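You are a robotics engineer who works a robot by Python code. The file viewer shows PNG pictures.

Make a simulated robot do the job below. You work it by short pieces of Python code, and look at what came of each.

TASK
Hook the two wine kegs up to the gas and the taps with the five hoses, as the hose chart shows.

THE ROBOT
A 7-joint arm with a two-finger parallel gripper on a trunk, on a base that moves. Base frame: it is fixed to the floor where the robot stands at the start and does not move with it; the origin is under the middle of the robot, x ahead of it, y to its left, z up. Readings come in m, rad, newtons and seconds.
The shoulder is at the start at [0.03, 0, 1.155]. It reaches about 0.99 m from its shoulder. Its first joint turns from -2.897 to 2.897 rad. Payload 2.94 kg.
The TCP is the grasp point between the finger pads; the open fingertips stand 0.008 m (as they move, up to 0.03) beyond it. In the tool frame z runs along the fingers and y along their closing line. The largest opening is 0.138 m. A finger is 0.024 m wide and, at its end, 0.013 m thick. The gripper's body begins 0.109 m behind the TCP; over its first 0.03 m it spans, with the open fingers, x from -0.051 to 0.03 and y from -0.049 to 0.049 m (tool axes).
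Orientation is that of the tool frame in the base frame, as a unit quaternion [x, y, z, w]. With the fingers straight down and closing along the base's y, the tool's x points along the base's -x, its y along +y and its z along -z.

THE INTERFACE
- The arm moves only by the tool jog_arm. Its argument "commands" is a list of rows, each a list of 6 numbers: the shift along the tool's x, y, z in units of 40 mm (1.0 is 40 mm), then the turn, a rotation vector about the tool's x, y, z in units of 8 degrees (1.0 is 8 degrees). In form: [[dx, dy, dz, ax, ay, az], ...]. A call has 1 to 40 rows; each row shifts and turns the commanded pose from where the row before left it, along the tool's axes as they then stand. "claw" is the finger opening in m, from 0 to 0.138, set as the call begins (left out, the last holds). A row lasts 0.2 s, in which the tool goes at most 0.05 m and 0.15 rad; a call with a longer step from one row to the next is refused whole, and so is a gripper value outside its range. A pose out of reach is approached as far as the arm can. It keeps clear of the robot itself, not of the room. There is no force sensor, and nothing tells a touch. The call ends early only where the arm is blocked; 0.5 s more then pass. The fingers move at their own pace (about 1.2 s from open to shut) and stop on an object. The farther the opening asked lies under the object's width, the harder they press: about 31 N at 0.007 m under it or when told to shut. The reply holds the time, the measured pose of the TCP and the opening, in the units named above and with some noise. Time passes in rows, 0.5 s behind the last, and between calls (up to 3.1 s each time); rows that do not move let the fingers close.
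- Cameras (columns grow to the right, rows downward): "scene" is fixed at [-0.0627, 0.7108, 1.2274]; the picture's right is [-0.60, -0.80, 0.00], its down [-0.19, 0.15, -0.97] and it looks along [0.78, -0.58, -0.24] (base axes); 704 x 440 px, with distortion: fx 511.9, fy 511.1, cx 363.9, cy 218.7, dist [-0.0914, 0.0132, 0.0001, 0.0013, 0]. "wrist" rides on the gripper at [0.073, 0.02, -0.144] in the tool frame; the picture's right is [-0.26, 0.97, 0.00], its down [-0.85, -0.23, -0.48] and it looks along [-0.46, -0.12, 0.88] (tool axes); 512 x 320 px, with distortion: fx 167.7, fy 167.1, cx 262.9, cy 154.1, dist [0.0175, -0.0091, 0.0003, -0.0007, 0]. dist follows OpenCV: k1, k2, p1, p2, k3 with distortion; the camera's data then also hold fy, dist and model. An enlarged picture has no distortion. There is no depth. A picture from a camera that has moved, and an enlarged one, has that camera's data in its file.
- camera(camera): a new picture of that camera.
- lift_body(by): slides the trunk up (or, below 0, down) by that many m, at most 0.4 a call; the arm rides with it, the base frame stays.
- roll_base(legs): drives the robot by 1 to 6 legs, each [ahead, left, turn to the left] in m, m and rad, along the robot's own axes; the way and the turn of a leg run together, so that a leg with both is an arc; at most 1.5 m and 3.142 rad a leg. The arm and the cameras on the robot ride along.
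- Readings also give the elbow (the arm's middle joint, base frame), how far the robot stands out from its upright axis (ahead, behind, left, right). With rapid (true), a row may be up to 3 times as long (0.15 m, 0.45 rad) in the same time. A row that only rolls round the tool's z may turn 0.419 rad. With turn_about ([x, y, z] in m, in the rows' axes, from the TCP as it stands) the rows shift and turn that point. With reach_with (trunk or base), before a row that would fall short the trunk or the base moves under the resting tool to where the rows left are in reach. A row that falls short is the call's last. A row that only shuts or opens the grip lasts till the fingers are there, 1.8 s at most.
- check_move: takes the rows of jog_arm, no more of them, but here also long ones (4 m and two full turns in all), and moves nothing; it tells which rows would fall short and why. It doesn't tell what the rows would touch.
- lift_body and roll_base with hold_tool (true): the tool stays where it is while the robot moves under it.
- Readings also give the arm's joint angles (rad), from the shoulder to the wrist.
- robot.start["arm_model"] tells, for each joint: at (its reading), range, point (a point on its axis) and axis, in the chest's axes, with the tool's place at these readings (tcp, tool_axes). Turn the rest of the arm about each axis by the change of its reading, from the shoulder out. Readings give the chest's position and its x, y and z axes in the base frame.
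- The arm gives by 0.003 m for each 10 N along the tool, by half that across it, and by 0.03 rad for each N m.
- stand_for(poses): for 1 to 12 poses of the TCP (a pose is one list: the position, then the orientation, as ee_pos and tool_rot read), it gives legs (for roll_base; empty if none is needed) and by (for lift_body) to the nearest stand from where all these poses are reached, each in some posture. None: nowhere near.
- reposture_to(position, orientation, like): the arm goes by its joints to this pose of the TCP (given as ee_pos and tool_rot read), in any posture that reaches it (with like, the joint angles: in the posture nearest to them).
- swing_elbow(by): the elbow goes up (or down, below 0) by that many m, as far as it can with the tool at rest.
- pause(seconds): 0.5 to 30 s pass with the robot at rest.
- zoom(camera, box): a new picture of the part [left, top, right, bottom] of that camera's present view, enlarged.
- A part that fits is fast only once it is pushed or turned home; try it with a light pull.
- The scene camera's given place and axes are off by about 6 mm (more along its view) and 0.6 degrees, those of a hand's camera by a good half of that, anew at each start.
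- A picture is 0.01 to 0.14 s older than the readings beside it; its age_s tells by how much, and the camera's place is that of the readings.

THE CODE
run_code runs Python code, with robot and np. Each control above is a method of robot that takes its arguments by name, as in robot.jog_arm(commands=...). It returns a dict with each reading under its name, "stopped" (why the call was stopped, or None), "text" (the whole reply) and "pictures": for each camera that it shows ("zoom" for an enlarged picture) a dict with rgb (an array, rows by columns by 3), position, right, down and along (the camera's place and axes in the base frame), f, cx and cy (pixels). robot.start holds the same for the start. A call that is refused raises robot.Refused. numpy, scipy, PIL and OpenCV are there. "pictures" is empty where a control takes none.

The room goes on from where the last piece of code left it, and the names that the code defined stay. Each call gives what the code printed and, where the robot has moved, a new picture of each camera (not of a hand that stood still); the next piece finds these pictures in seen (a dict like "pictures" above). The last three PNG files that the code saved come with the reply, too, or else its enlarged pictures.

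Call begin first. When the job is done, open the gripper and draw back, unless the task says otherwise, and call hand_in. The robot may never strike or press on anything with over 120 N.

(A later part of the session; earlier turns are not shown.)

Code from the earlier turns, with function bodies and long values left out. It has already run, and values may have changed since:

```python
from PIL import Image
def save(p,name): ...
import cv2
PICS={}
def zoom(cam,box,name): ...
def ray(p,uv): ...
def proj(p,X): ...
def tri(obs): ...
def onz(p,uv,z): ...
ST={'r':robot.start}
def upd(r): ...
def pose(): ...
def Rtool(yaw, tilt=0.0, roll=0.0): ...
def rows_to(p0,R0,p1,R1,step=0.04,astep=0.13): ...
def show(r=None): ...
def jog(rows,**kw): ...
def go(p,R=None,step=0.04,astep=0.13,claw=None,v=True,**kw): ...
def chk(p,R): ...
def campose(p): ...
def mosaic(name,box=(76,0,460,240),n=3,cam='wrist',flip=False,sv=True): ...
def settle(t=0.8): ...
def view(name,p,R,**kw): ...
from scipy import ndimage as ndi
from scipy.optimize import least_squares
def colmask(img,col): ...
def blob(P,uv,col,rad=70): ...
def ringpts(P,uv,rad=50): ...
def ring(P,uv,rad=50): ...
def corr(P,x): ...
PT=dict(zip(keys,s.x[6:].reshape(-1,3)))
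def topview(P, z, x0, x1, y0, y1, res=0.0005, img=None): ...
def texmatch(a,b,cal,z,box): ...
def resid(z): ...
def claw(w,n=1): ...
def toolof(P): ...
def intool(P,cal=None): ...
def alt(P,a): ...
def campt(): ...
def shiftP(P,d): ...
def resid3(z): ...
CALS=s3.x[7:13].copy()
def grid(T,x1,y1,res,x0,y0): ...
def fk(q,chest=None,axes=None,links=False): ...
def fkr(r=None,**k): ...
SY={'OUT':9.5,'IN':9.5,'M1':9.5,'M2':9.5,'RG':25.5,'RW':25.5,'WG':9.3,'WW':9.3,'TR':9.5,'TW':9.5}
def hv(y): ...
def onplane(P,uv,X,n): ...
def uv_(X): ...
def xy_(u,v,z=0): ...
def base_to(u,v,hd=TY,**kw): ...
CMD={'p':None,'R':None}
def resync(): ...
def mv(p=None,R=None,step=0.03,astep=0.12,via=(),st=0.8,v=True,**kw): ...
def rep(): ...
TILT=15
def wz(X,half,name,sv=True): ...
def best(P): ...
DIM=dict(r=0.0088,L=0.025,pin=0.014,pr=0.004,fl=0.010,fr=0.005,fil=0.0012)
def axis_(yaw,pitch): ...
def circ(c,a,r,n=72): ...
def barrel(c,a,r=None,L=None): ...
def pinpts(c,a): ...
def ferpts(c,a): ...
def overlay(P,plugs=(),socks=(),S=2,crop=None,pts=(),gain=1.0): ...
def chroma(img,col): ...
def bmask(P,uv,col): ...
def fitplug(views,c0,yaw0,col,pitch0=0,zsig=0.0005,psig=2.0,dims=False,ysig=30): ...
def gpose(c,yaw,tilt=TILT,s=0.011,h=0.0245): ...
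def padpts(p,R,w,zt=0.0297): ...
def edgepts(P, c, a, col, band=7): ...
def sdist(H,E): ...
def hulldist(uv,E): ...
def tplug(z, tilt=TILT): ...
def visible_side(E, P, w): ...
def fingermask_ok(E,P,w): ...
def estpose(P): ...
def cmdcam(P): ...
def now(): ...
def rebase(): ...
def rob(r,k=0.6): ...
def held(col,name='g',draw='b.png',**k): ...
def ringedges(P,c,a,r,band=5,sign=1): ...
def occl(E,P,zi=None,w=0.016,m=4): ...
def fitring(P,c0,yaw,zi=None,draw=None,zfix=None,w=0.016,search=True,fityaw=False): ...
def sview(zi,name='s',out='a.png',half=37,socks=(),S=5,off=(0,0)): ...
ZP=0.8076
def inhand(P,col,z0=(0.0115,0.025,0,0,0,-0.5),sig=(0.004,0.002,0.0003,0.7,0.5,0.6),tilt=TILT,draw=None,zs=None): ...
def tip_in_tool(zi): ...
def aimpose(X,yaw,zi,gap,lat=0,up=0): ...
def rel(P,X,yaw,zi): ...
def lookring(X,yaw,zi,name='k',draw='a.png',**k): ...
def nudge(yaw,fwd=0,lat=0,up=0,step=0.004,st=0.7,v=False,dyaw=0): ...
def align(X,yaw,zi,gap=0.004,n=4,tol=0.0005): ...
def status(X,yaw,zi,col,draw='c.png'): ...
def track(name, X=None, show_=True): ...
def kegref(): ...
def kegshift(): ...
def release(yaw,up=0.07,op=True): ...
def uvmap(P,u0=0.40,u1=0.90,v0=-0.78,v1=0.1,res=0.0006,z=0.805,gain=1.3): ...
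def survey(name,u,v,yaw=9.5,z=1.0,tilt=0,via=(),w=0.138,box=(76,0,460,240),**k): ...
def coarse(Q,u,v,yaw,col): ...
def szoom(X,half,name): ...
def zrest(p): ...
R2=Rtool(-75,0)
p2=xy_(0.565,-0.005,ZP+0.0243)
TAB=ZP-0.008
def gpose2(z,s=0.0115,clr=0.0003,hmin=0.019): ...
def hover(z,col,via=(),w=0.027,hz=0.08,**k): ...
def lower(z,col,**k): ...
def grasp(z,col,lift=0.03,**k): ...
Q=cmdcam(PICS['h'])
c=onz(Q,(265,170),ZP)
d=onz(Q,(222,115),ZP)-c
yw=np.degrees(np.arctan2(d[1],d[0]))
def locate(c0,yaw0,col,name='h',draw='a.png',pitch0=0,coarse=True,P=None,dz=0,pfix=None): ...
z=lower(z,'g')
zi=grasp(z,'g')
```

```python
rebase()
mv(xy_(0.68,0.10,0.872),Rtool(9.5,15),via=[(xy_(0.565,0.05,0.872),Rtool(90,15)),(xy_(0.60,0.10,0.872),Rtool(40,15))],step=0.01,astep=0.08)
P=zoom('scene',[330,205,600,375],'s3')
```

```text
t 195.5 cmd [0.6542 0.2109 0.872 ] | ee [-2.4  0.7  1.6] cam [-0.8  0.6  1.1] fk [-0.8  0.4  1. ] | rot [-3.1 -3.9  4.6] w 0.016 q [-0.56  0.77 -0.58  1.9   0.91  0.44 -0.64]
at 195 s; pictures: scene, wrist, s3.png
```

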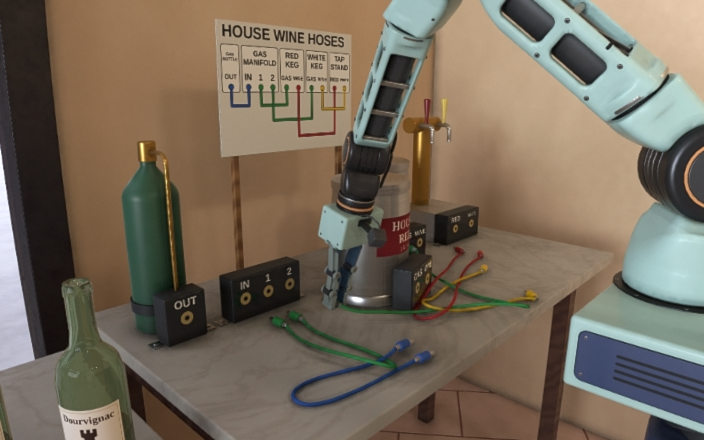

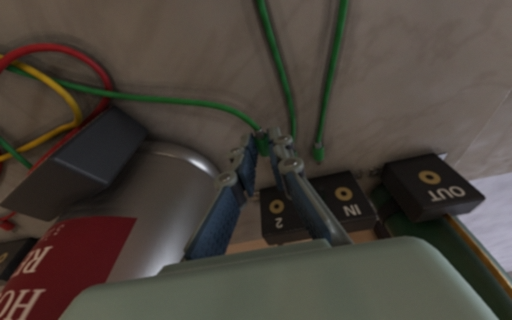

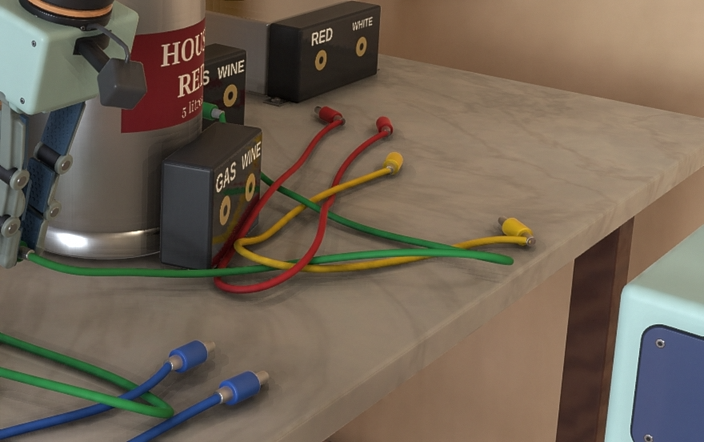

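```python
def aimpose(X,yaw,zi,gap,lat=0,up=0):
    R=Rtool(yaw,TILT-(zi[3] if abs(zi[3])>1.5 else 0));t,a=tip_in_tool(zi);return X-gap*hv(yaw)+lat*hv(yaw+90)+[0,0,up]-R.apply(t),R
def approach(k,col,zi,yaw=None,via=(),step=0.01):
    yaw=SY[k] if yaw is None else yaw;X=PT[k]
    mv(*aimpose(X,yaw,zi,0.03,0.012),step=step,astep=0.08,via=via)
    z0=ST['z0'];zi=held(col,z0=z0)
    X1,X2,o=lookring(X,yaw,zi,draw='a.png',fityaw=True)
    return zi,X2
zi,X=approach('M2','g',zi)
P=zoom('scene',[330,205,600,375],'s3')
```

```text
t 198.5 cmd [0.7344 0.2241 0.8712] | ee [-0.2  1.4  2.3] cam [-1.   1.   1.4] fk [-0.5  0.2  1.2] | rot [ 1.9 -6.  -4.3] w 0.016 q [-0.52  0.94 -0.64  1.58  0.86  0.62 -0.51]
in hand s,h,y mm [11.32 24.91  0.16] pitch,yaw,bias [-0.1   0.6  -0.56] n 91 med 0.58
ring [0.8039 0.224  0.8464] uv [0.8298 0.0883 0.8464] bias -0.19 yaw 10.0 n 70 120 med 0.26
   gap 30.0 lat 12.7 up 1.7 mm; yaw 0.4 pitch 0.2
ring [0.8043 0.224  0.846 ] uv [0.8303 0.0882 0.846 ] bias -0.18 yaw 9.5 n 70 120 med 0.27
   gap 30.4 lat 12.8 up 2.0 mm; yaw 0.4 pitch 0.2
at 198 s; pictures: scene, wrist, b.png, a.png, s3.png
```

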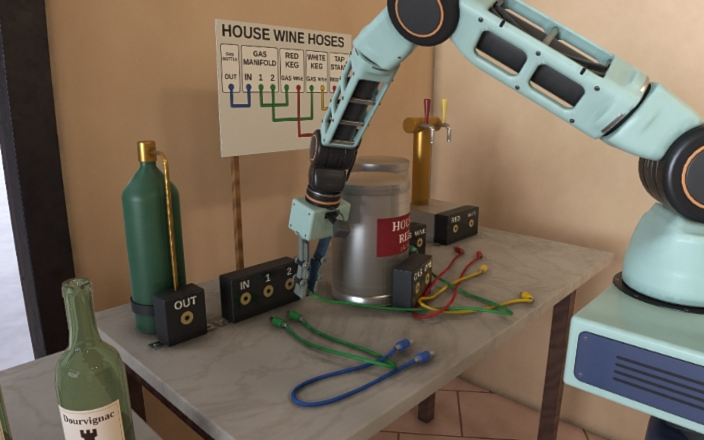

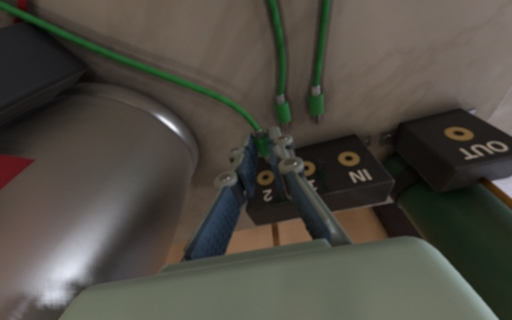

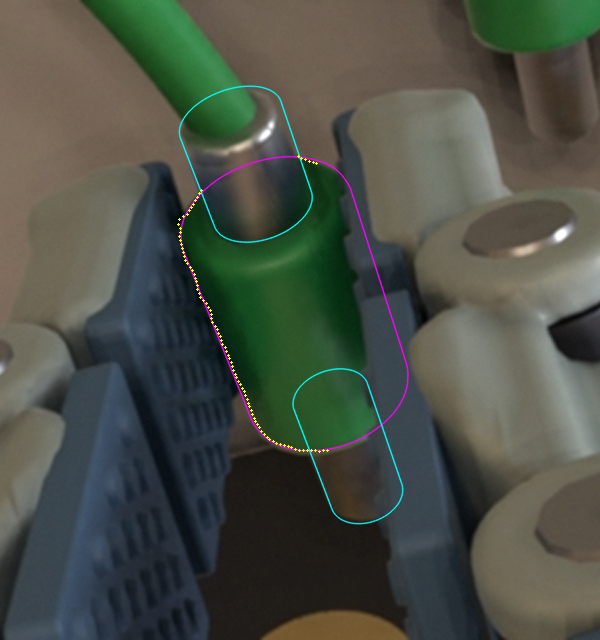

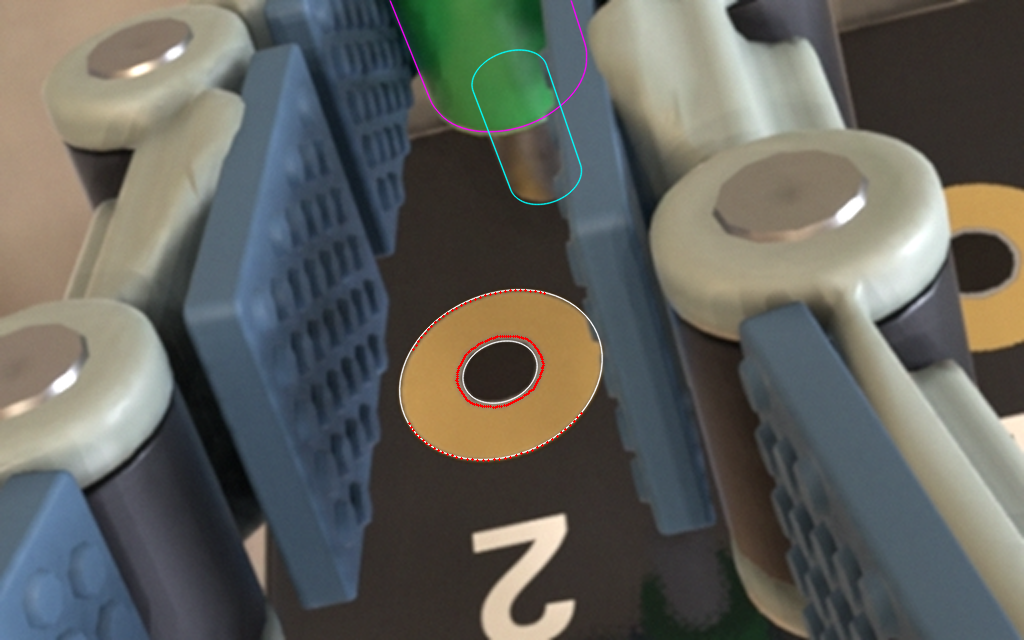

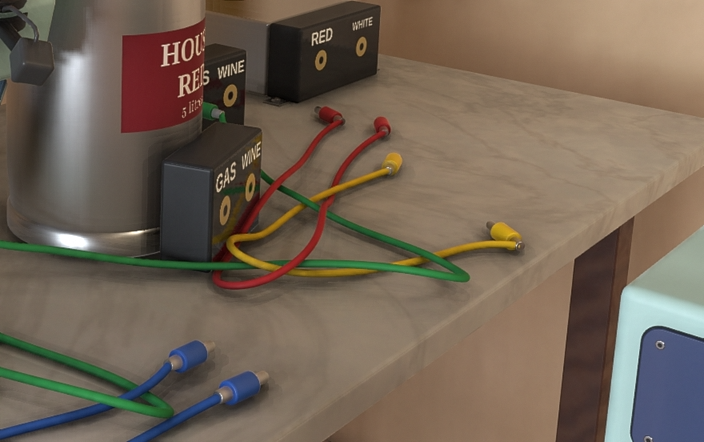

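```python
def flushgap(P,zi):
    # gap between the barrel's front and the ring's face, if both are concentric
    Q=intool(P);c,a=tplug(zi);upv=Rtool(0,TILT).inv().apply([0,0,1.]);upv-=a*(upv@a);upv/=np.linalg.norm(upv);lf=np.cross(upv,a)
    im=cv2.GaussianBlur(P['rgb'].astype(np.float32),(0,0),0.7);ch=im[...,0]-im[...,2]
    gs=np.arange(-0.002,0.016,0.0001);ths=np.radians(np.arange(-25,1,2.5))
    pr=[]
    for g in gs:
        X=c+a*(DIM['L']/2+g)+0.012*(np.cos(ths)[:,None]*upv+np.sin(ths)[:,None]*lf);uv=proj(Q,X)
        pr.append(ndi.map_coordinates(ch,[uv[:,1],uv[:,0]],order=1,mode='nearest').mean())
    pr=np.array(pr);d=pr[:-8]-pr[8:];k=np.argmax(d);return gs[k+4],d[k]
print(flushgap(PICS['t'],[0.0115,0.0256,0.0004,0,0]),flushgap(PICS['t0'],[0.0115,0.0256,0.0004,0,0]))
IMS=[]
def trk(zi,col,yaw):
    pn,Rn=now();P=robot.zoom(camera='wrist',box=[220,122,306,176])['pictures']['zoom'];PICS['t']=P
    import io,contextlib
    with contextlib.redirect_stdout(io.StringIO()): z2=inhand(P,col,zs=zi,z0=tuple(zi),sig=(0.004,0.0005,0.0003,0.5,0.5,0.3))
    g,q=flushgap(P,z2);d=CMD['p']-pn
    print('gap %.1f (%.0f) slip %.1f lag fwd %.1f lat %.1f up %.1f'%(g*1000,q,(z2-zi)[0]*1000,d@hv(yaw)*1000,d@hv(yaw+90)*1000,d[2]*1000),'rot',(CMD['R'].inv()*Rn).as_rotvec(degrees=True).round(2),'w',ST['r']['gripper_width'])
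    IMS.append(overlay(P,S=1.5,gain=1.6)[90:470,240:520]);return g,d@hv(yaw),(z2-zi)[0]
def strip(): Image.fromarray(np.hstack(IMS[-5:])).save('b.png')
def align(X,yaw,zi,gap=0.004,n=4,tol=0.0006):
    import io,contextlib
    for i in range(n):
        with contextlib.redirect_stdout(io.StringIO()): X1,X,o=lookring(X,yaw,zi,draw='c.png',search=False)
        o[2]+=0.5*(X[2]-X1[2]);o[0]+=0.5*(X1-X)@hv(yaw);o[2]-=0.0005
        print('align gap,lat,up',(o*1000).round(1),'ring',uv_(X1))
        if abs(o[1])<tol and abs(o[2])<tol*1.2 and abs(o[0]-gap)<0.002: break
        if i<n-1: nudge(yaw,0.8*(o[0]-gap),-0.8*o[1],-0.8*o[2])
    return X,o
def halfin(k,X,zi,col,yaw=None):
    yaw=SY[k] if yaw is None else yaw
    rebase();mv(*aimpose(X,yaw,zi,0.006,0,0.0005),step=0.006,v=False)
    X,o=align(X,yaw,zi);PT[k]=X.copy();IMS.clear()
    nudge(yaw,o[0]+0.006,-0.5*o[1],-0.5*o[2],step=0.002);r=trk(zi,col,yaw);strip();return r
halfin('M2',X,zi,'g')
```

```text
(np.float64(0.00010000000000000113), np.float32(21.914223)) (np.float64(0.0039000000000000024), np.float32(24.586477))
align gap,lat,up [ 6.3 -0.2  0.6] ring [0.8314 0.0873 0.8449]
align gap,lat,up [4.7 0.3 0.6] ring [0.8314 0.0878 0.8451]
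gap 11.6 (20) slip -0.1 lag fwd 1.5 lat 0.5 up 1.0 rot [-0.04  0.17 -0.17] w 0.016
at 204 s; pictures: scene, wrist, c.png, b.png
```

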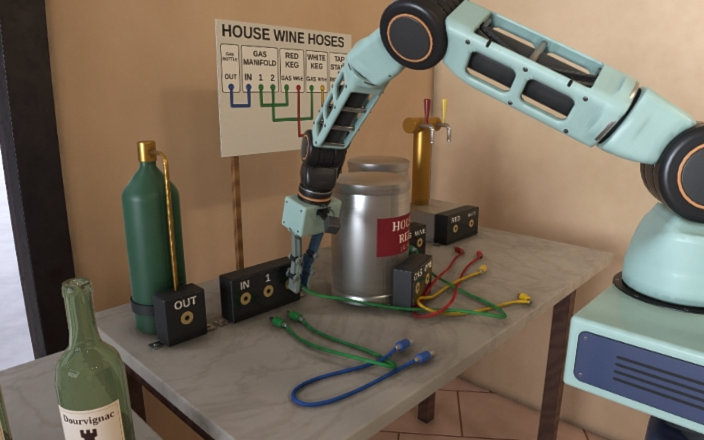

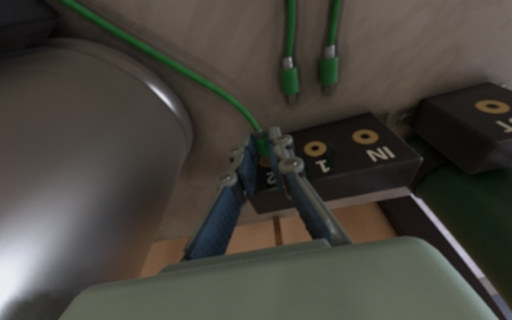

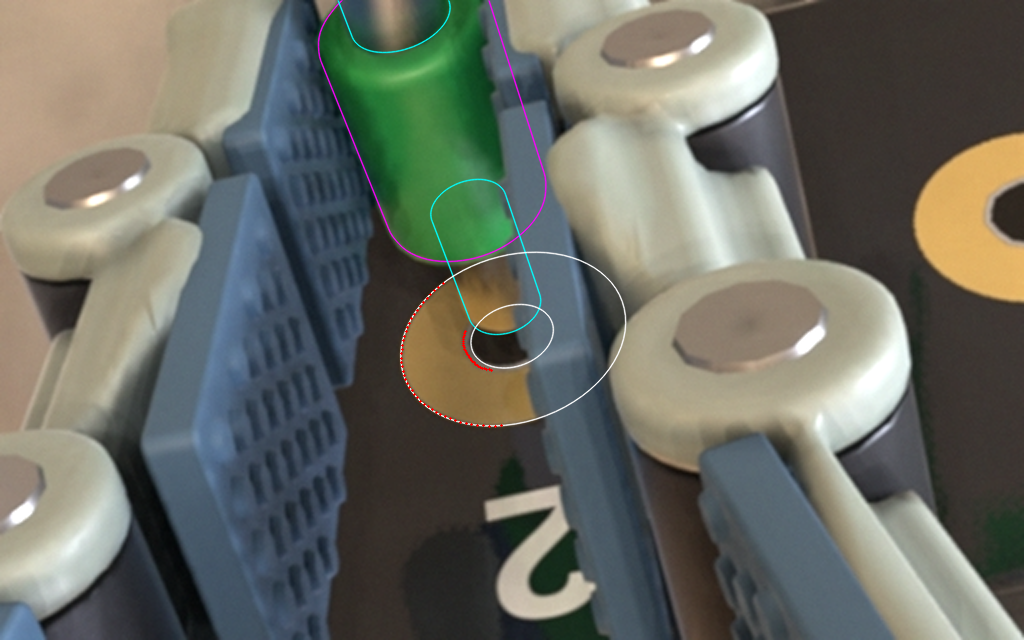

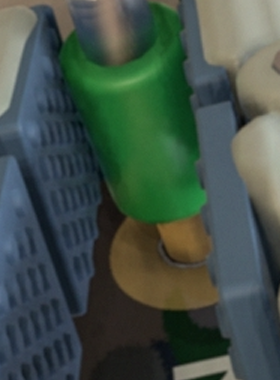

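```python
def home(k,zi,col,yaw=None,maxlag=0.0125):
    yaw=SY[k] if yaw is None else yaw
    g,lag0,sl=trk(zi,col,yaw);lag=lag0
    for i in range(10):
        d=max(0.002,min(0.008,g-0.003)) if g>0.007 else (0.003 if lag<0.006 else 0.0018)
        nudge(yaw,d,0,0,step=0.002,st=0.5);g,lag,sl=trk(zi,col,yaw)
        if g<0.0008 or lag>maxlag or abs(sl)>0.0015: break
    ok=g<0.0008
    if ok:
        nudge(yaw,0.001,step=0.002,st=0.5);g,lag,sl=trk(zi,col,yaw)
        nudge(yaw,-(lag-0.001)-0.0035,step=0.003,st=0.6);g,lag,sl=trk(zi,col,yaw);ok=g<0.0012
        nudge(yaw,0.0035,step=0.003,st=0.5);trk(zi,col,yaw)
    else: nudge(yaw,-(lag-0.002),step=0.003,st=0.5);trk(zi,col,yaw)
    strip();print('HOME' if ok else 'NOT HOME');return ok
ok=home('M2',zi,'g')
```

```text
gap 11.6 (19) slip -0.1 lag fwd 1.5 lat 0.5 up 1.0 rot [-0.04  0.17 -0.17] w 0.016
gap 5.6 (18) slip -0.2 lag fwd 2.6 lat 0.6 up 1.0 rot [ 0.18  0.69 -0.11] w 0.016
gap 4.7 (19) slip -0.2 lag fwd 4.8 lat 0.8 up 0.6 rot [ 0.08  1.02 -0.2 ] w 0.016
gap 3.9 (24) slip -0.2 lag fwd 6.5 lat 0.8 up 0.4 rot [ 0.04  1.17 -0.17] w 0.016
gap 3.3 (23) slip -0.2 lag fwd 7.8 lat 1.4 up 0.5 rot [-0.02  1.28 -0.21] w 0.016
gap 2.3 (24) slip -0.2 lag fwd 8.2 lat -0.7 up 1.0 rot [-0.01  1.25 -0.19] w 0.016
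gap -0.6 (23) slip -0.4 lag fwd 7.5 lat -0.2 up 1.7 rot [-0.02  1.17 -0.17] w 0.016
gap -0.6 (22) slip -0.4 lag fwd 8.5 lat -0.2 up 1.8 rot [-0.02  1.17 -0.17] w 0.016
gap -0.1 (23) slip -0.4 lag fwd -1.8 lat 0.4 up 1.9 rot [ 0.1   0.01 -0.16] w 0.016
gap -0.3 (22) slip -0.4 lag fwd 1.3 lat 0.2 up 1.3 rot [-0.02  0.4  -0.23] w 0.016
HOME
at 215 s; pictures: scene, wrist, b.png
```

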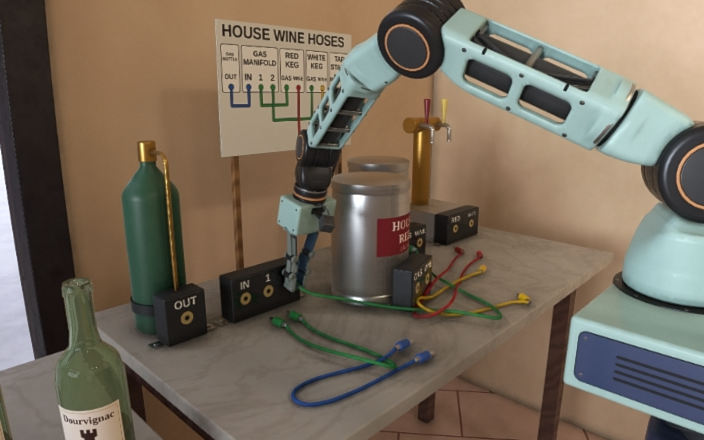

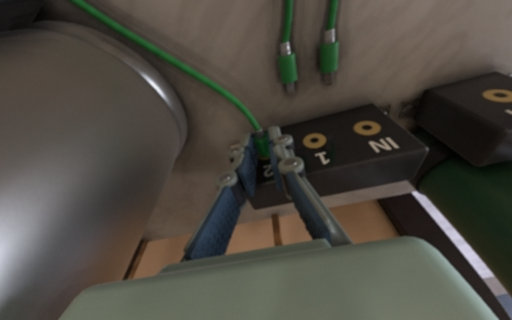

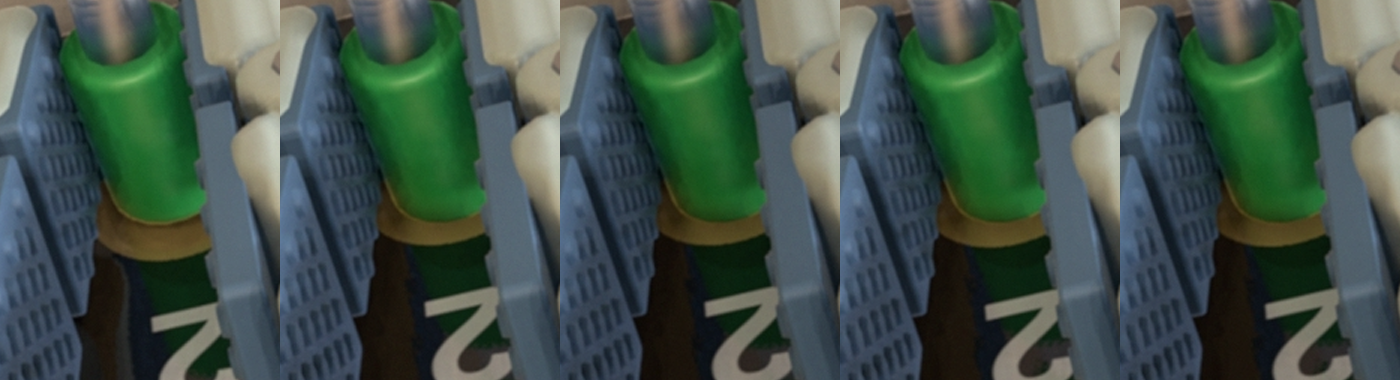

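```python
release(9.5)
Q=survey('v2',0.57,0.12,z=1.03,via=[(xy_(0.66,0.13,1.0),Rtool(9.5,5))],u0=0.40,u1=0.90,v0=-0.35,v1=0.45)
```

```text
t 218.5 cmd [0.7557 0.2154 0.9407] | ee [ 0.3 -0.9 -0.6] cam [-0.7 -0.9  0.3] fk [ 1.  -2.2 -0.8] | rot [-0.8  3.7  2.8] w 0.0292 q [-0.52  0.88 -0.71  1.48  0.76  0.78 -0.44]
t 222.5 cmd [0.5424 0.2124 1.03  ] | ee [-0.3  0.7 -0.2] cam [0.4 0.2 0.4] fk [0.8 0.2 0.9] | rot [-4.  -0.3  4.9] w 0.1381 q [-0.96  0.45 -0.98  1.94  0.44  0.99 -0.23]
at 222 s; pictures: scene, wrist, a.png
```

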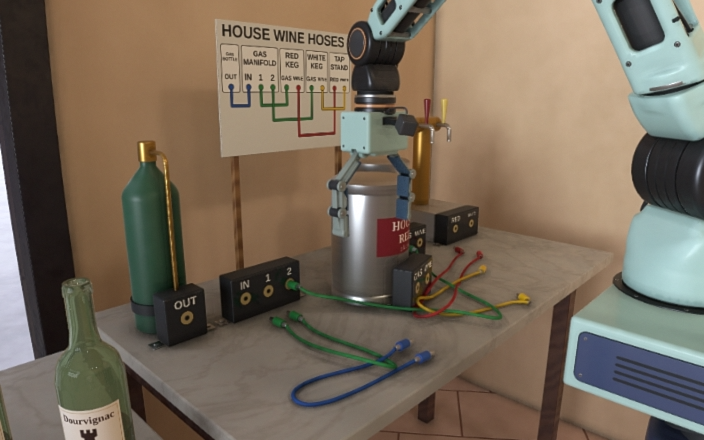

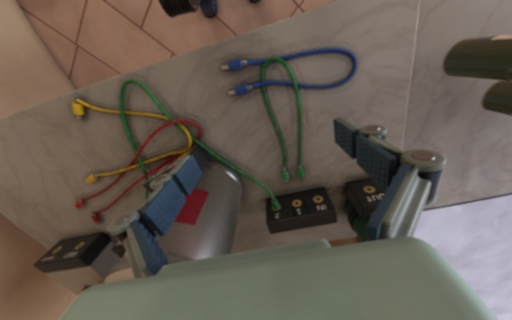

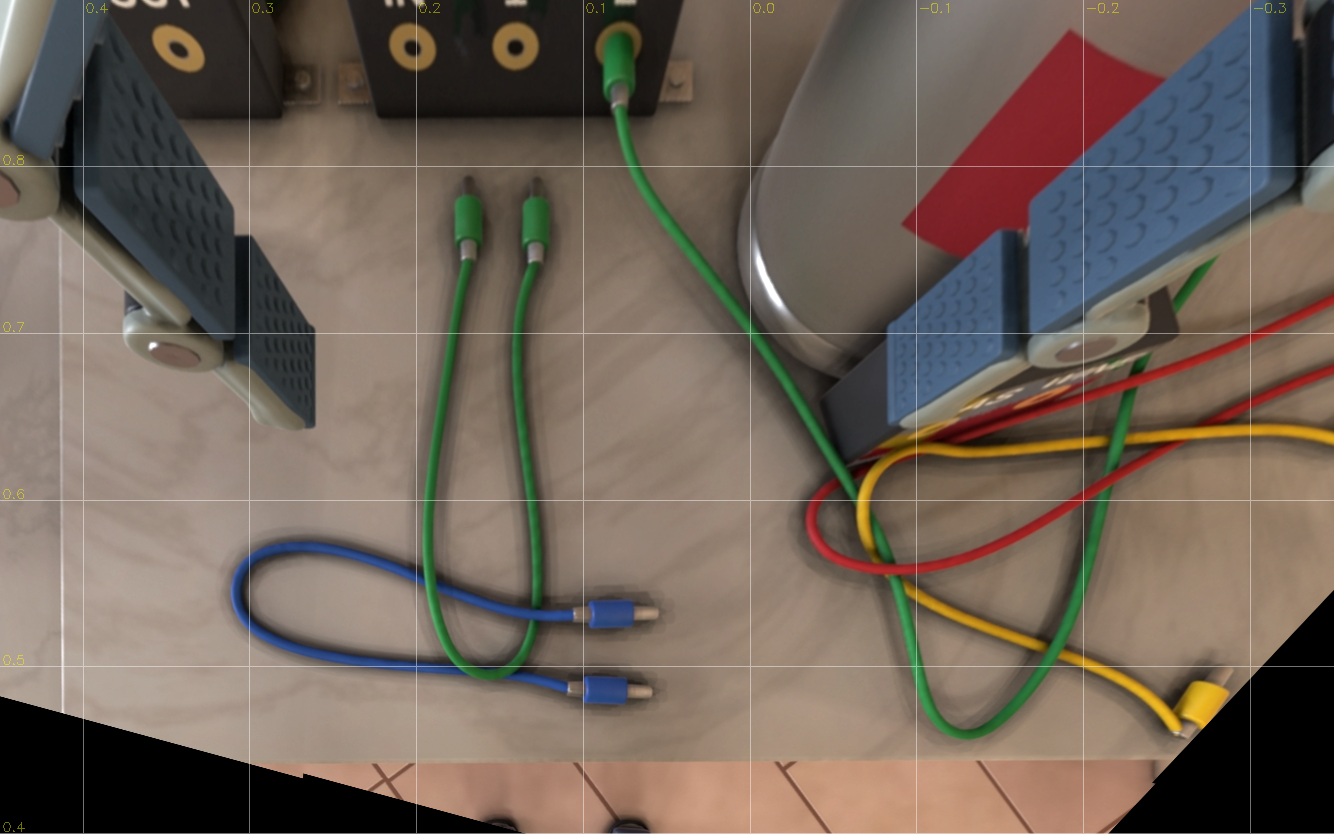

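```python
z=np.r_[xy_(0.763,0.130,ZP),9.5,0]
z=hover(z,'g',via=[(xy_(0.68,0.13,0.98),Rtool(9.5,10))])
z=lower(z,'g')
```

```text
t 226.5 cmd [0.7197 0.2523 0.8667] | ee [ 0.7 -0.5 -0.1] cam [ 0.2 -1.4  0.1] fk [ 1.4 -0.3  1.4] | rot [-3.8 -0.7  1.5] w 0.0267 q [-0.58  0.94 -0.63  1.59  0.84  0.6  -0.45]
plug [0.7316 0.2541 0.8076 8.2221 0.0003] uv [0.7635 0.1299 0.8076] free pitch 4.7 bias -0.49 n 161 med 0.39
t 228.9 cmd [0.7203 0.2525 0.8387] | ee [-0.8  1.1 -1.9] cam [-1.5  1.4 -0.7] fk [-1.1  0.7 -0.6] | rot [-1.6 -1.   0.2] w 0.0267 q [-0.56  0.99 -0.6   1.59  0.87  0.55 -0.45]
plug [0.7303 0.2547 0.8076 9.097  0.0012] uv [0.7623 0.1306 0.8076] free pitch 5.5 bias -0.94 n 177 med 0.54
at 229 s; pictures: scene, wrist, a.png, b.png
```

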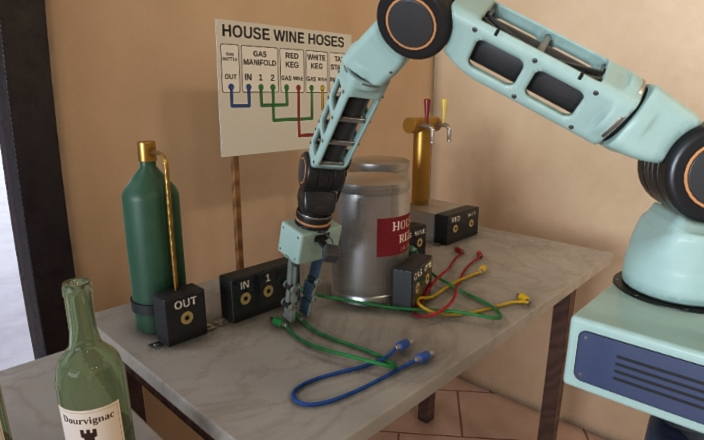

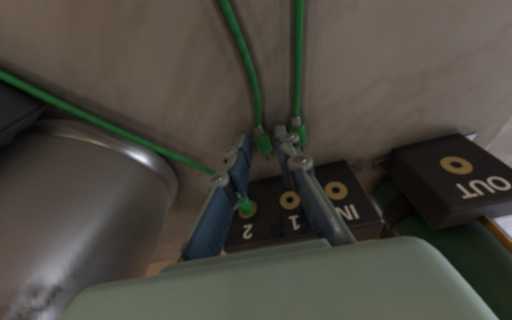

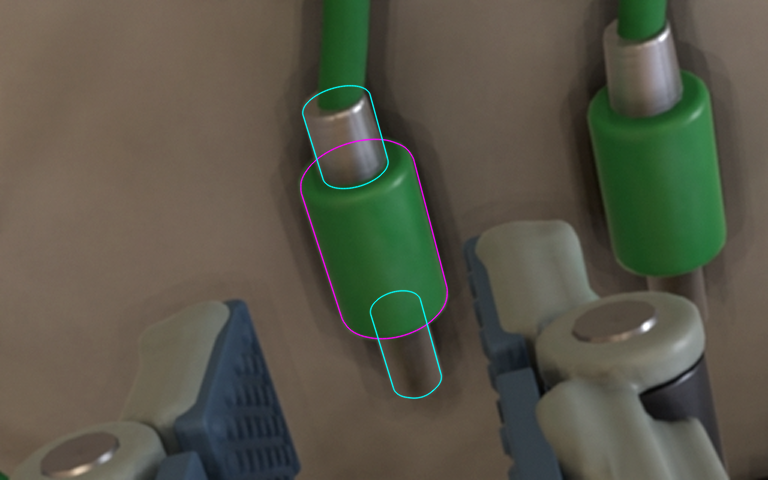

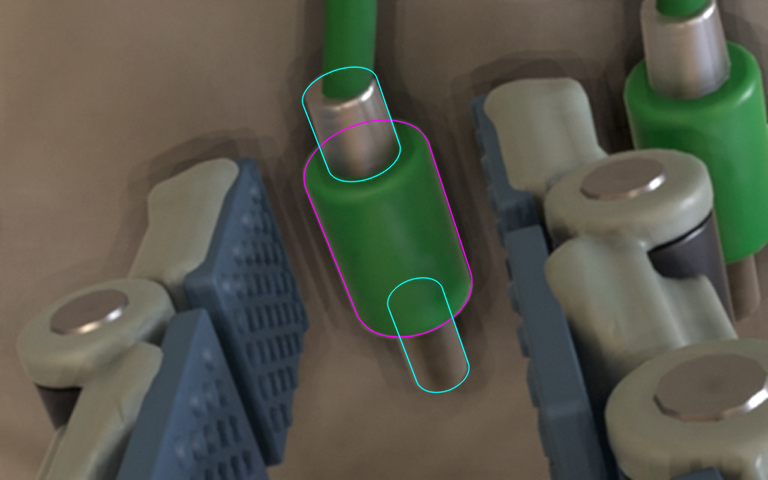

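```python
zi=grasp(z,'g')
def fer(u,v,h,yaw): return xy_(u,v,TAB+h)+0.0105*hv(yaw)+[0,0,0.0245],Rtool(yaw,15)
rebase()
mv(*fer(0.57,-0.04,0.13,25.5),via=[fer(0.725,0.12,0.085,9.5),fer(0.70,0.10,0.13,12),fer(0.63,0.035,0.165,20)],step=0.01,astep=0.08)
P=zoom('scene',[240,255,560,440],'s3')
```

```text
t 230.3 cmd [0.719  0.2528 0.8317] | ee [ 1.2 -1.4  0.1] cam [ 0.3 -0.8  0.8] fk [1.4 0.4 1.7] | rot [ 2.3 -5.9  0.2] w 0.0267 q [-0.54  0.99 -0.57  1.59  0.88  0.53 -0.48]
expected s,h,y [10.4 25.2  0.4]
width 0.0161
t 233.3 cmd [0.719  0.2528 0.8617] | ee [0.2 0.1 0.9] cam [-0.3 -1.   1.5] fk [-0.3  0.4 -1.1] | rot [ 3.4 -5.5  1.1] w 0.0161 q [-0.58  0.95 -0.62  1.6   0.86  0.58 -0.46]
in hand s,h,y mm [11.16 24.69  0.28] pitch,yaw,bias [ 0.05  0.59 -0.38] n 92 med 0.34
t 241.3 cmd [0.5783 0.0591 0.9541] | ee [-1.4 -0.   0.2] cam [-2.   0.5  0.4] fk [-0.7  0.3 -1. ] | rot [ 5.1  4.9 -1.8] w 0.0161 q [-0.27  0.41 -0.63  2.17  0.8   0.55 -1.25]
at 241 s; pictures: scene, wrist, c.png, s3.png
```

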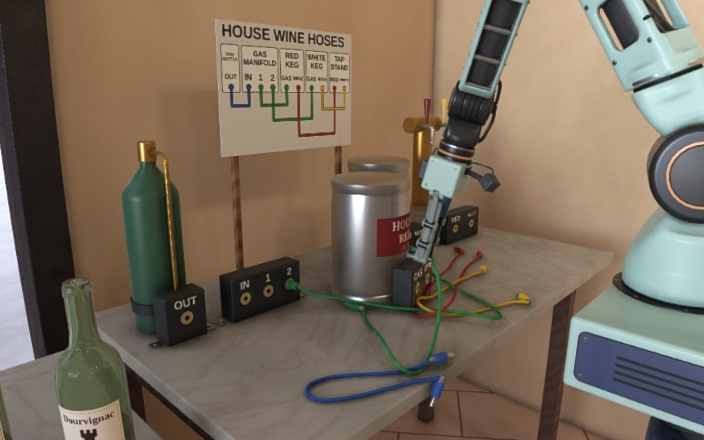

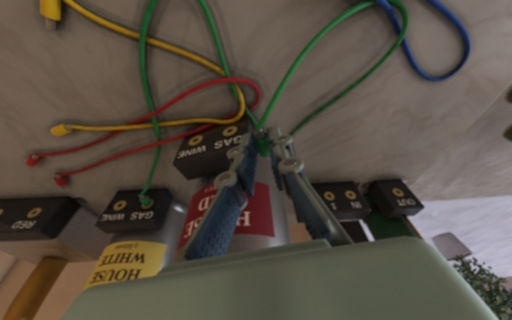

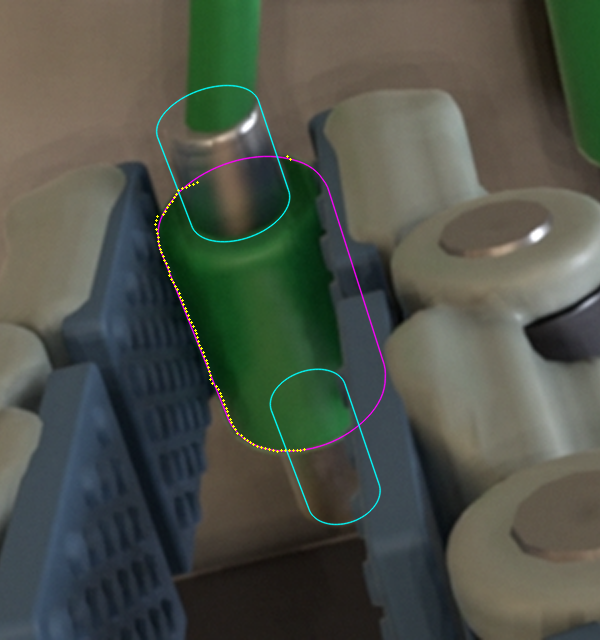

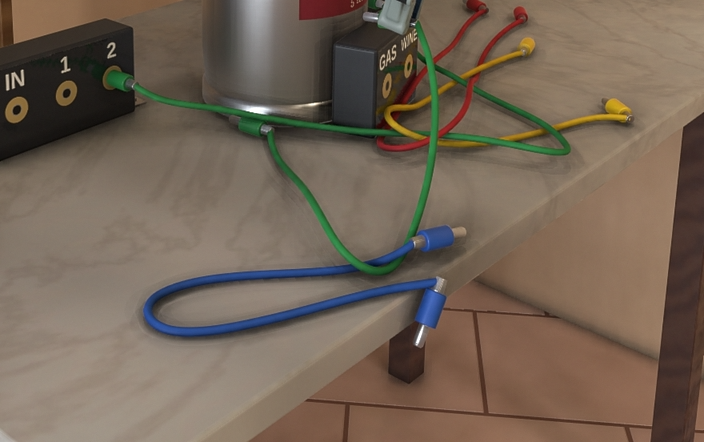

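```python
Qs=corr(PICS['s3'],CALS)
for n,uv,h in [('b1',(435,238),0.015),('b2 ferrule',(440,283),0.004),('blue bight',(148,305),0.004),('green bight',(378,272),0.004),('cross1',(413,247),0.008),('cross2',(350,265),0.008),('gA2',(250,125),0.008),('b2 strand',(300,310),0.004),('b1 strand',(230,277),0.004)]:
    print(n,uv_(onz(Qs,uv,TAB+h)))
P=zoom('scene',[370,335,488,409],'sa')
P=zoom('scene',[320,275,438,349],'sb')
P=zoom('wrist',[330,0,500,106],'w')
```

```text
b1 [0.4601 0.0805 0.8146]
b2 ferrule [0.4318 0.1147 0.8036]
blue bight [0.562  0.2769 0.8036]
green bight [0.473  0.1335 0.8036]
cross1 [0.4714 0.0925 0.8076]
cross2 [0.4897 0.1454 0.8076]
gA2 [0.7182 0.0127 0.8076]
b2 strand [0.482  0.2094 0.8036]
b1 strand [0.5464 0.2126 0.8036]
at 245 s; pictures: sa.png, sb.png, w.png
```

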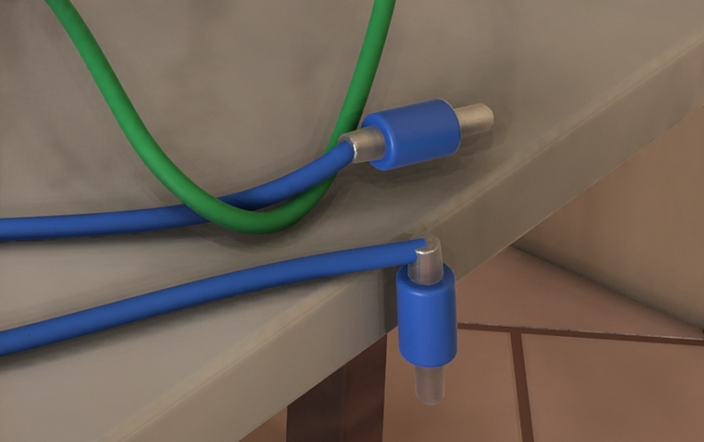

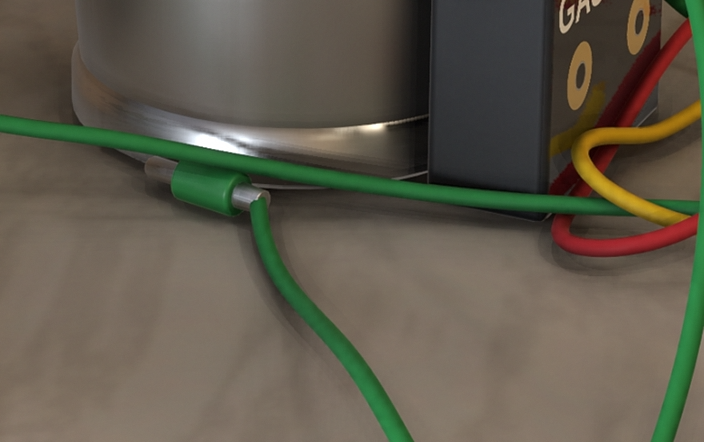

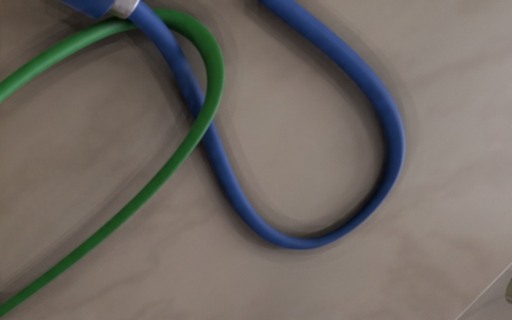

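```python
rebase()
mv(*fer(0.745,0.14,0.075,9.5),via=[fer(0.63,0.035,0.15,20),fer(0.70,0.10,0.125,12)],step=0.008,astep=0.08)
P=zoom('scene',[240,255,560,440],'s3')
```

```text
t 256.6 cmd [0.722  0.2628 0.8991] | ee [ 0.9  0.1 -0.3] cam [0.9 0.1 0.9] fk [ 1.3 -0.4  0.5] | rot [ 1.2 -3.9  8.9] w 0.0161 q [-0.62  0.9  -0.69  1.58  0.81  0.66 -0.41]
at 257 s; pictures: scene, wrist, s3.png
```

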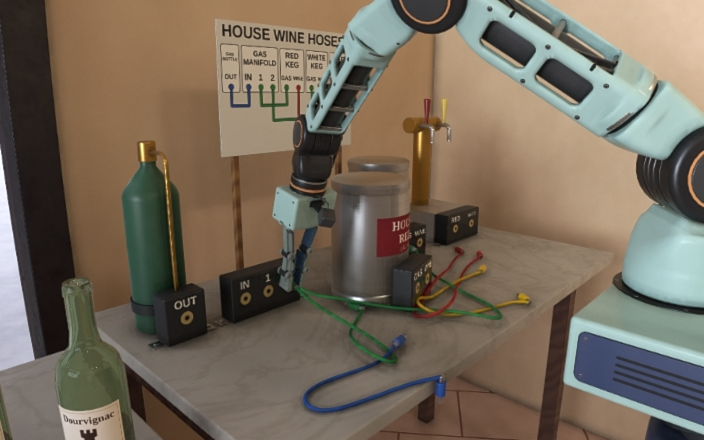

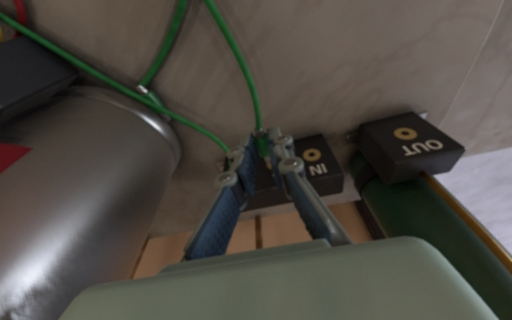

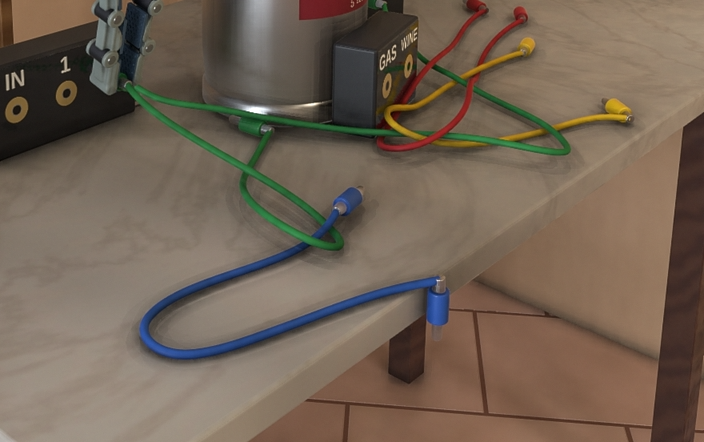

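```python
rebase();zi,X=approach('M1','g',zi)
r=halfin('M1',X,zi,'g')
```

```text
t 258.6 cmd [0.7258 0.2776 0.8711] | ee [-0.4  0.4  0.1] cam [-1.3  0.8  0.3] fk [ 0.4  0.4 -0.5] | rot [-0.6 -3.5 -0.4] w 0.0161 q [-0.62  0.97 -0.65  1.54  0.83  0.63 -0.38]
in hand s,h,y mm [11.07 24.65  0.46] pitch,yaw,bias [ 0.08  0.69 -0.34] n 93 med 0.49
ring [0.7934 0.2783 0.8469] uv [0.8285 0.1436 0.8469] bias -0.07 yaw 10.5 n 75 120 med 0.21
   gap 28.3 lat 11.7 up -0.5 mm; yaw 0.7 pitch 0.2
ring [0.7946 0.2783 0.846 ] uv [0.8297 0.1433 0.846 ] bias -0.09 yaw 9.5 n 76 120 med 0.32
   gap 29.5 lat 11.9 up 0.4 mm; yaw 0.7 pitch 0.2
align gap,lat,up [ 6.7 -0.1 -0.7] ring [0.8298 0.1431 0.8458]
align gap,lat,up [ 3.9 -0.6  0. ] ring [0.8301 0.1417 0.8456]
gap 12.3 (22) slip -0.0 lag fwd 1.0 lat 0.2 up 2.5 rot [0.14 0.54 0.12] w 0.0161
at 264 s; pictures: scene, wrist, a.png, c.png, b.png
```

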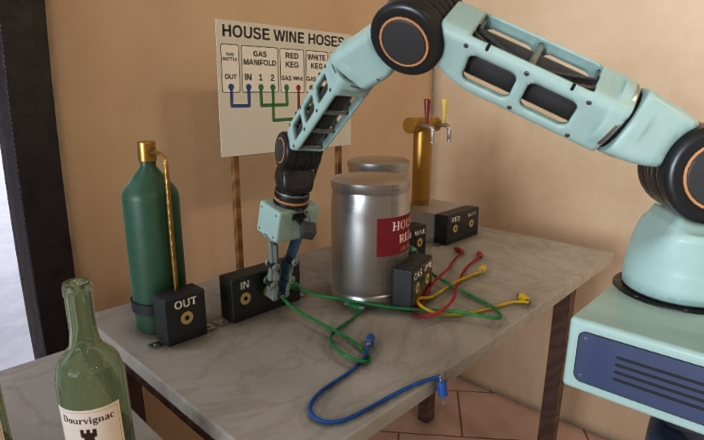

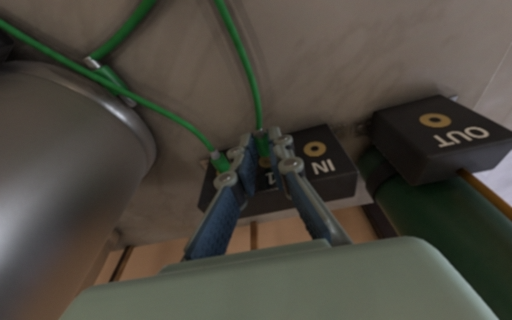

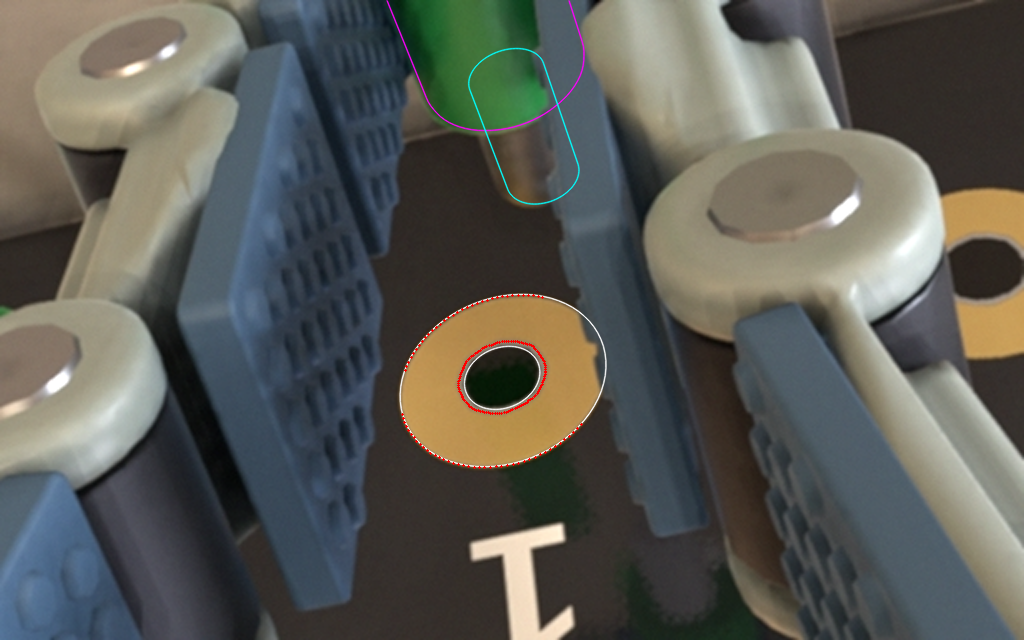

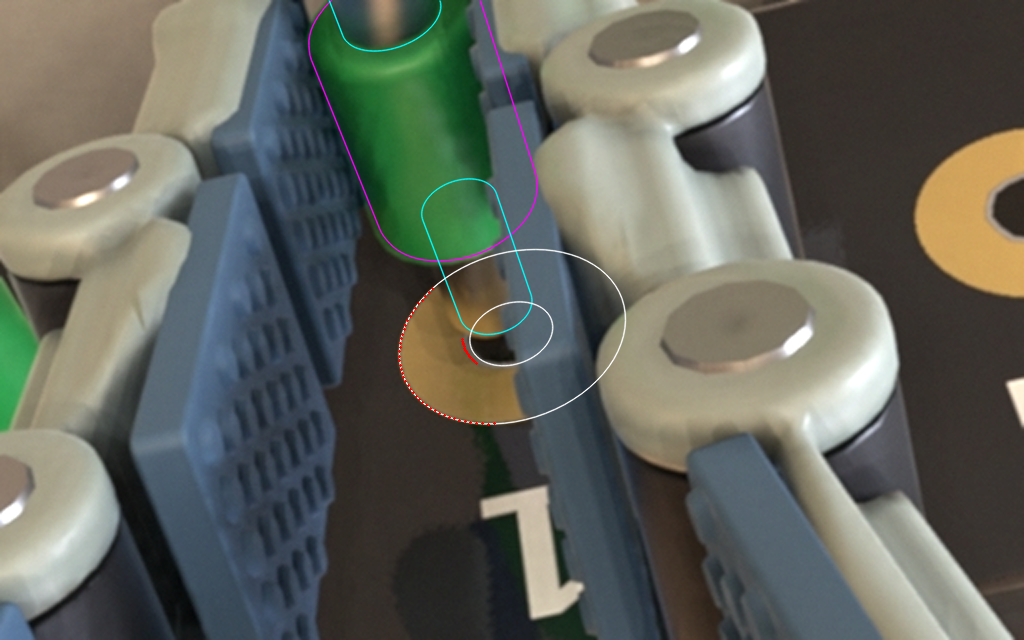

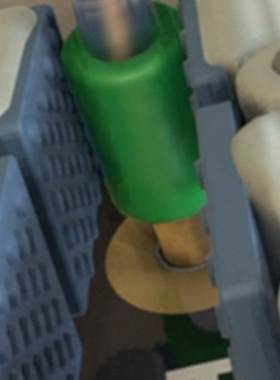

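```python
ok=home('M1',zi,'g')
def tip_in_tool(zi):
    z_=np.array(zi,float);z_[2]*=0.2;z_[4]=0
    c,a=tplug(z_);return c+a*(DIM['L']/2+DIM['pin']),a
if ok:
    release(9.5)
    Q=survey('v2',0.55,0.15,z=1.03,via=[(xy_(0.66,0.15,1.0),Rtool(9.5,5))],u0=0.38,u1=0.88,v0=-0.30,v1=0.45)
```

```text
gap 12.3 (22) slip -0.0 lag fwd 1.0 lat 0.2 up 2.5 rot [0.14 0.54 0.12] w 0.0161
gap 6.3 (20) slip -0.1 lag fwd 2.3 lat -0.7 up 2.0 rot [ 0.01  0.8  -0.11] w 0.0161
gap 4.8 (23) slip -0.2 lag fwd 3.6 lat -0.5 up 1.7 rot [-0.06  0.88 -0.1 ] w 0.0161
gap 4.0 (24) slip -0.2 lag fwd 5.7 lat 0.1 up 1.9 rot [-0.09  1.09 -0.06] w 0.0161
gap 0.3 (23) slip -0.4 lag fwd 5.0 lat -0.0 up 2.3 rot [-0.09  0.89 -0.07] w 0.0161
gap -0.2 (23) slip -0.4 lag fwd 5.7 lat -0.1 up 2.3 rot [-0.02  0.95 -0.03] w 0.0161
gap 0.1 (26) slip -0.4 lag fwd -1.9 lat -0.4 up 2.7 rot [-0.08  0.08 -0.08] w 0.0161
gap -0.1 (24) slip -0.4 lag fwd 1.1 lat -0.0 up 2.1 rot [-0.05  0.46 -0.09] w 0.0161
HOME
t 276.3 cmd [0.7461 0.2697 0.9417] | ee [ 1.  -0.8  1.1] cam [-0.4 -1.   0.8] fk [ 0.8 -0.9  0.5] | rot [-2.3  8.4 -7.3] w 0.0289 q [-0.62  0.9  -0.74  1.44  0.74  0.81 -0.3 ]
t 280.2 cmd [0.5177 0.2387 1.03  ] | ee [-1.1  0.5  0.1] cam [-2.   0.5  1.1] fk [-1.6  0.7  1.7] | rot [-2.7  7.4 -4.2] w 0.138 q [-1.08  0.42 -1.01  1.99  0.44  0.98 -0.15]
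at 280 s; pictures: scene, wrist, b.png, a.png
```

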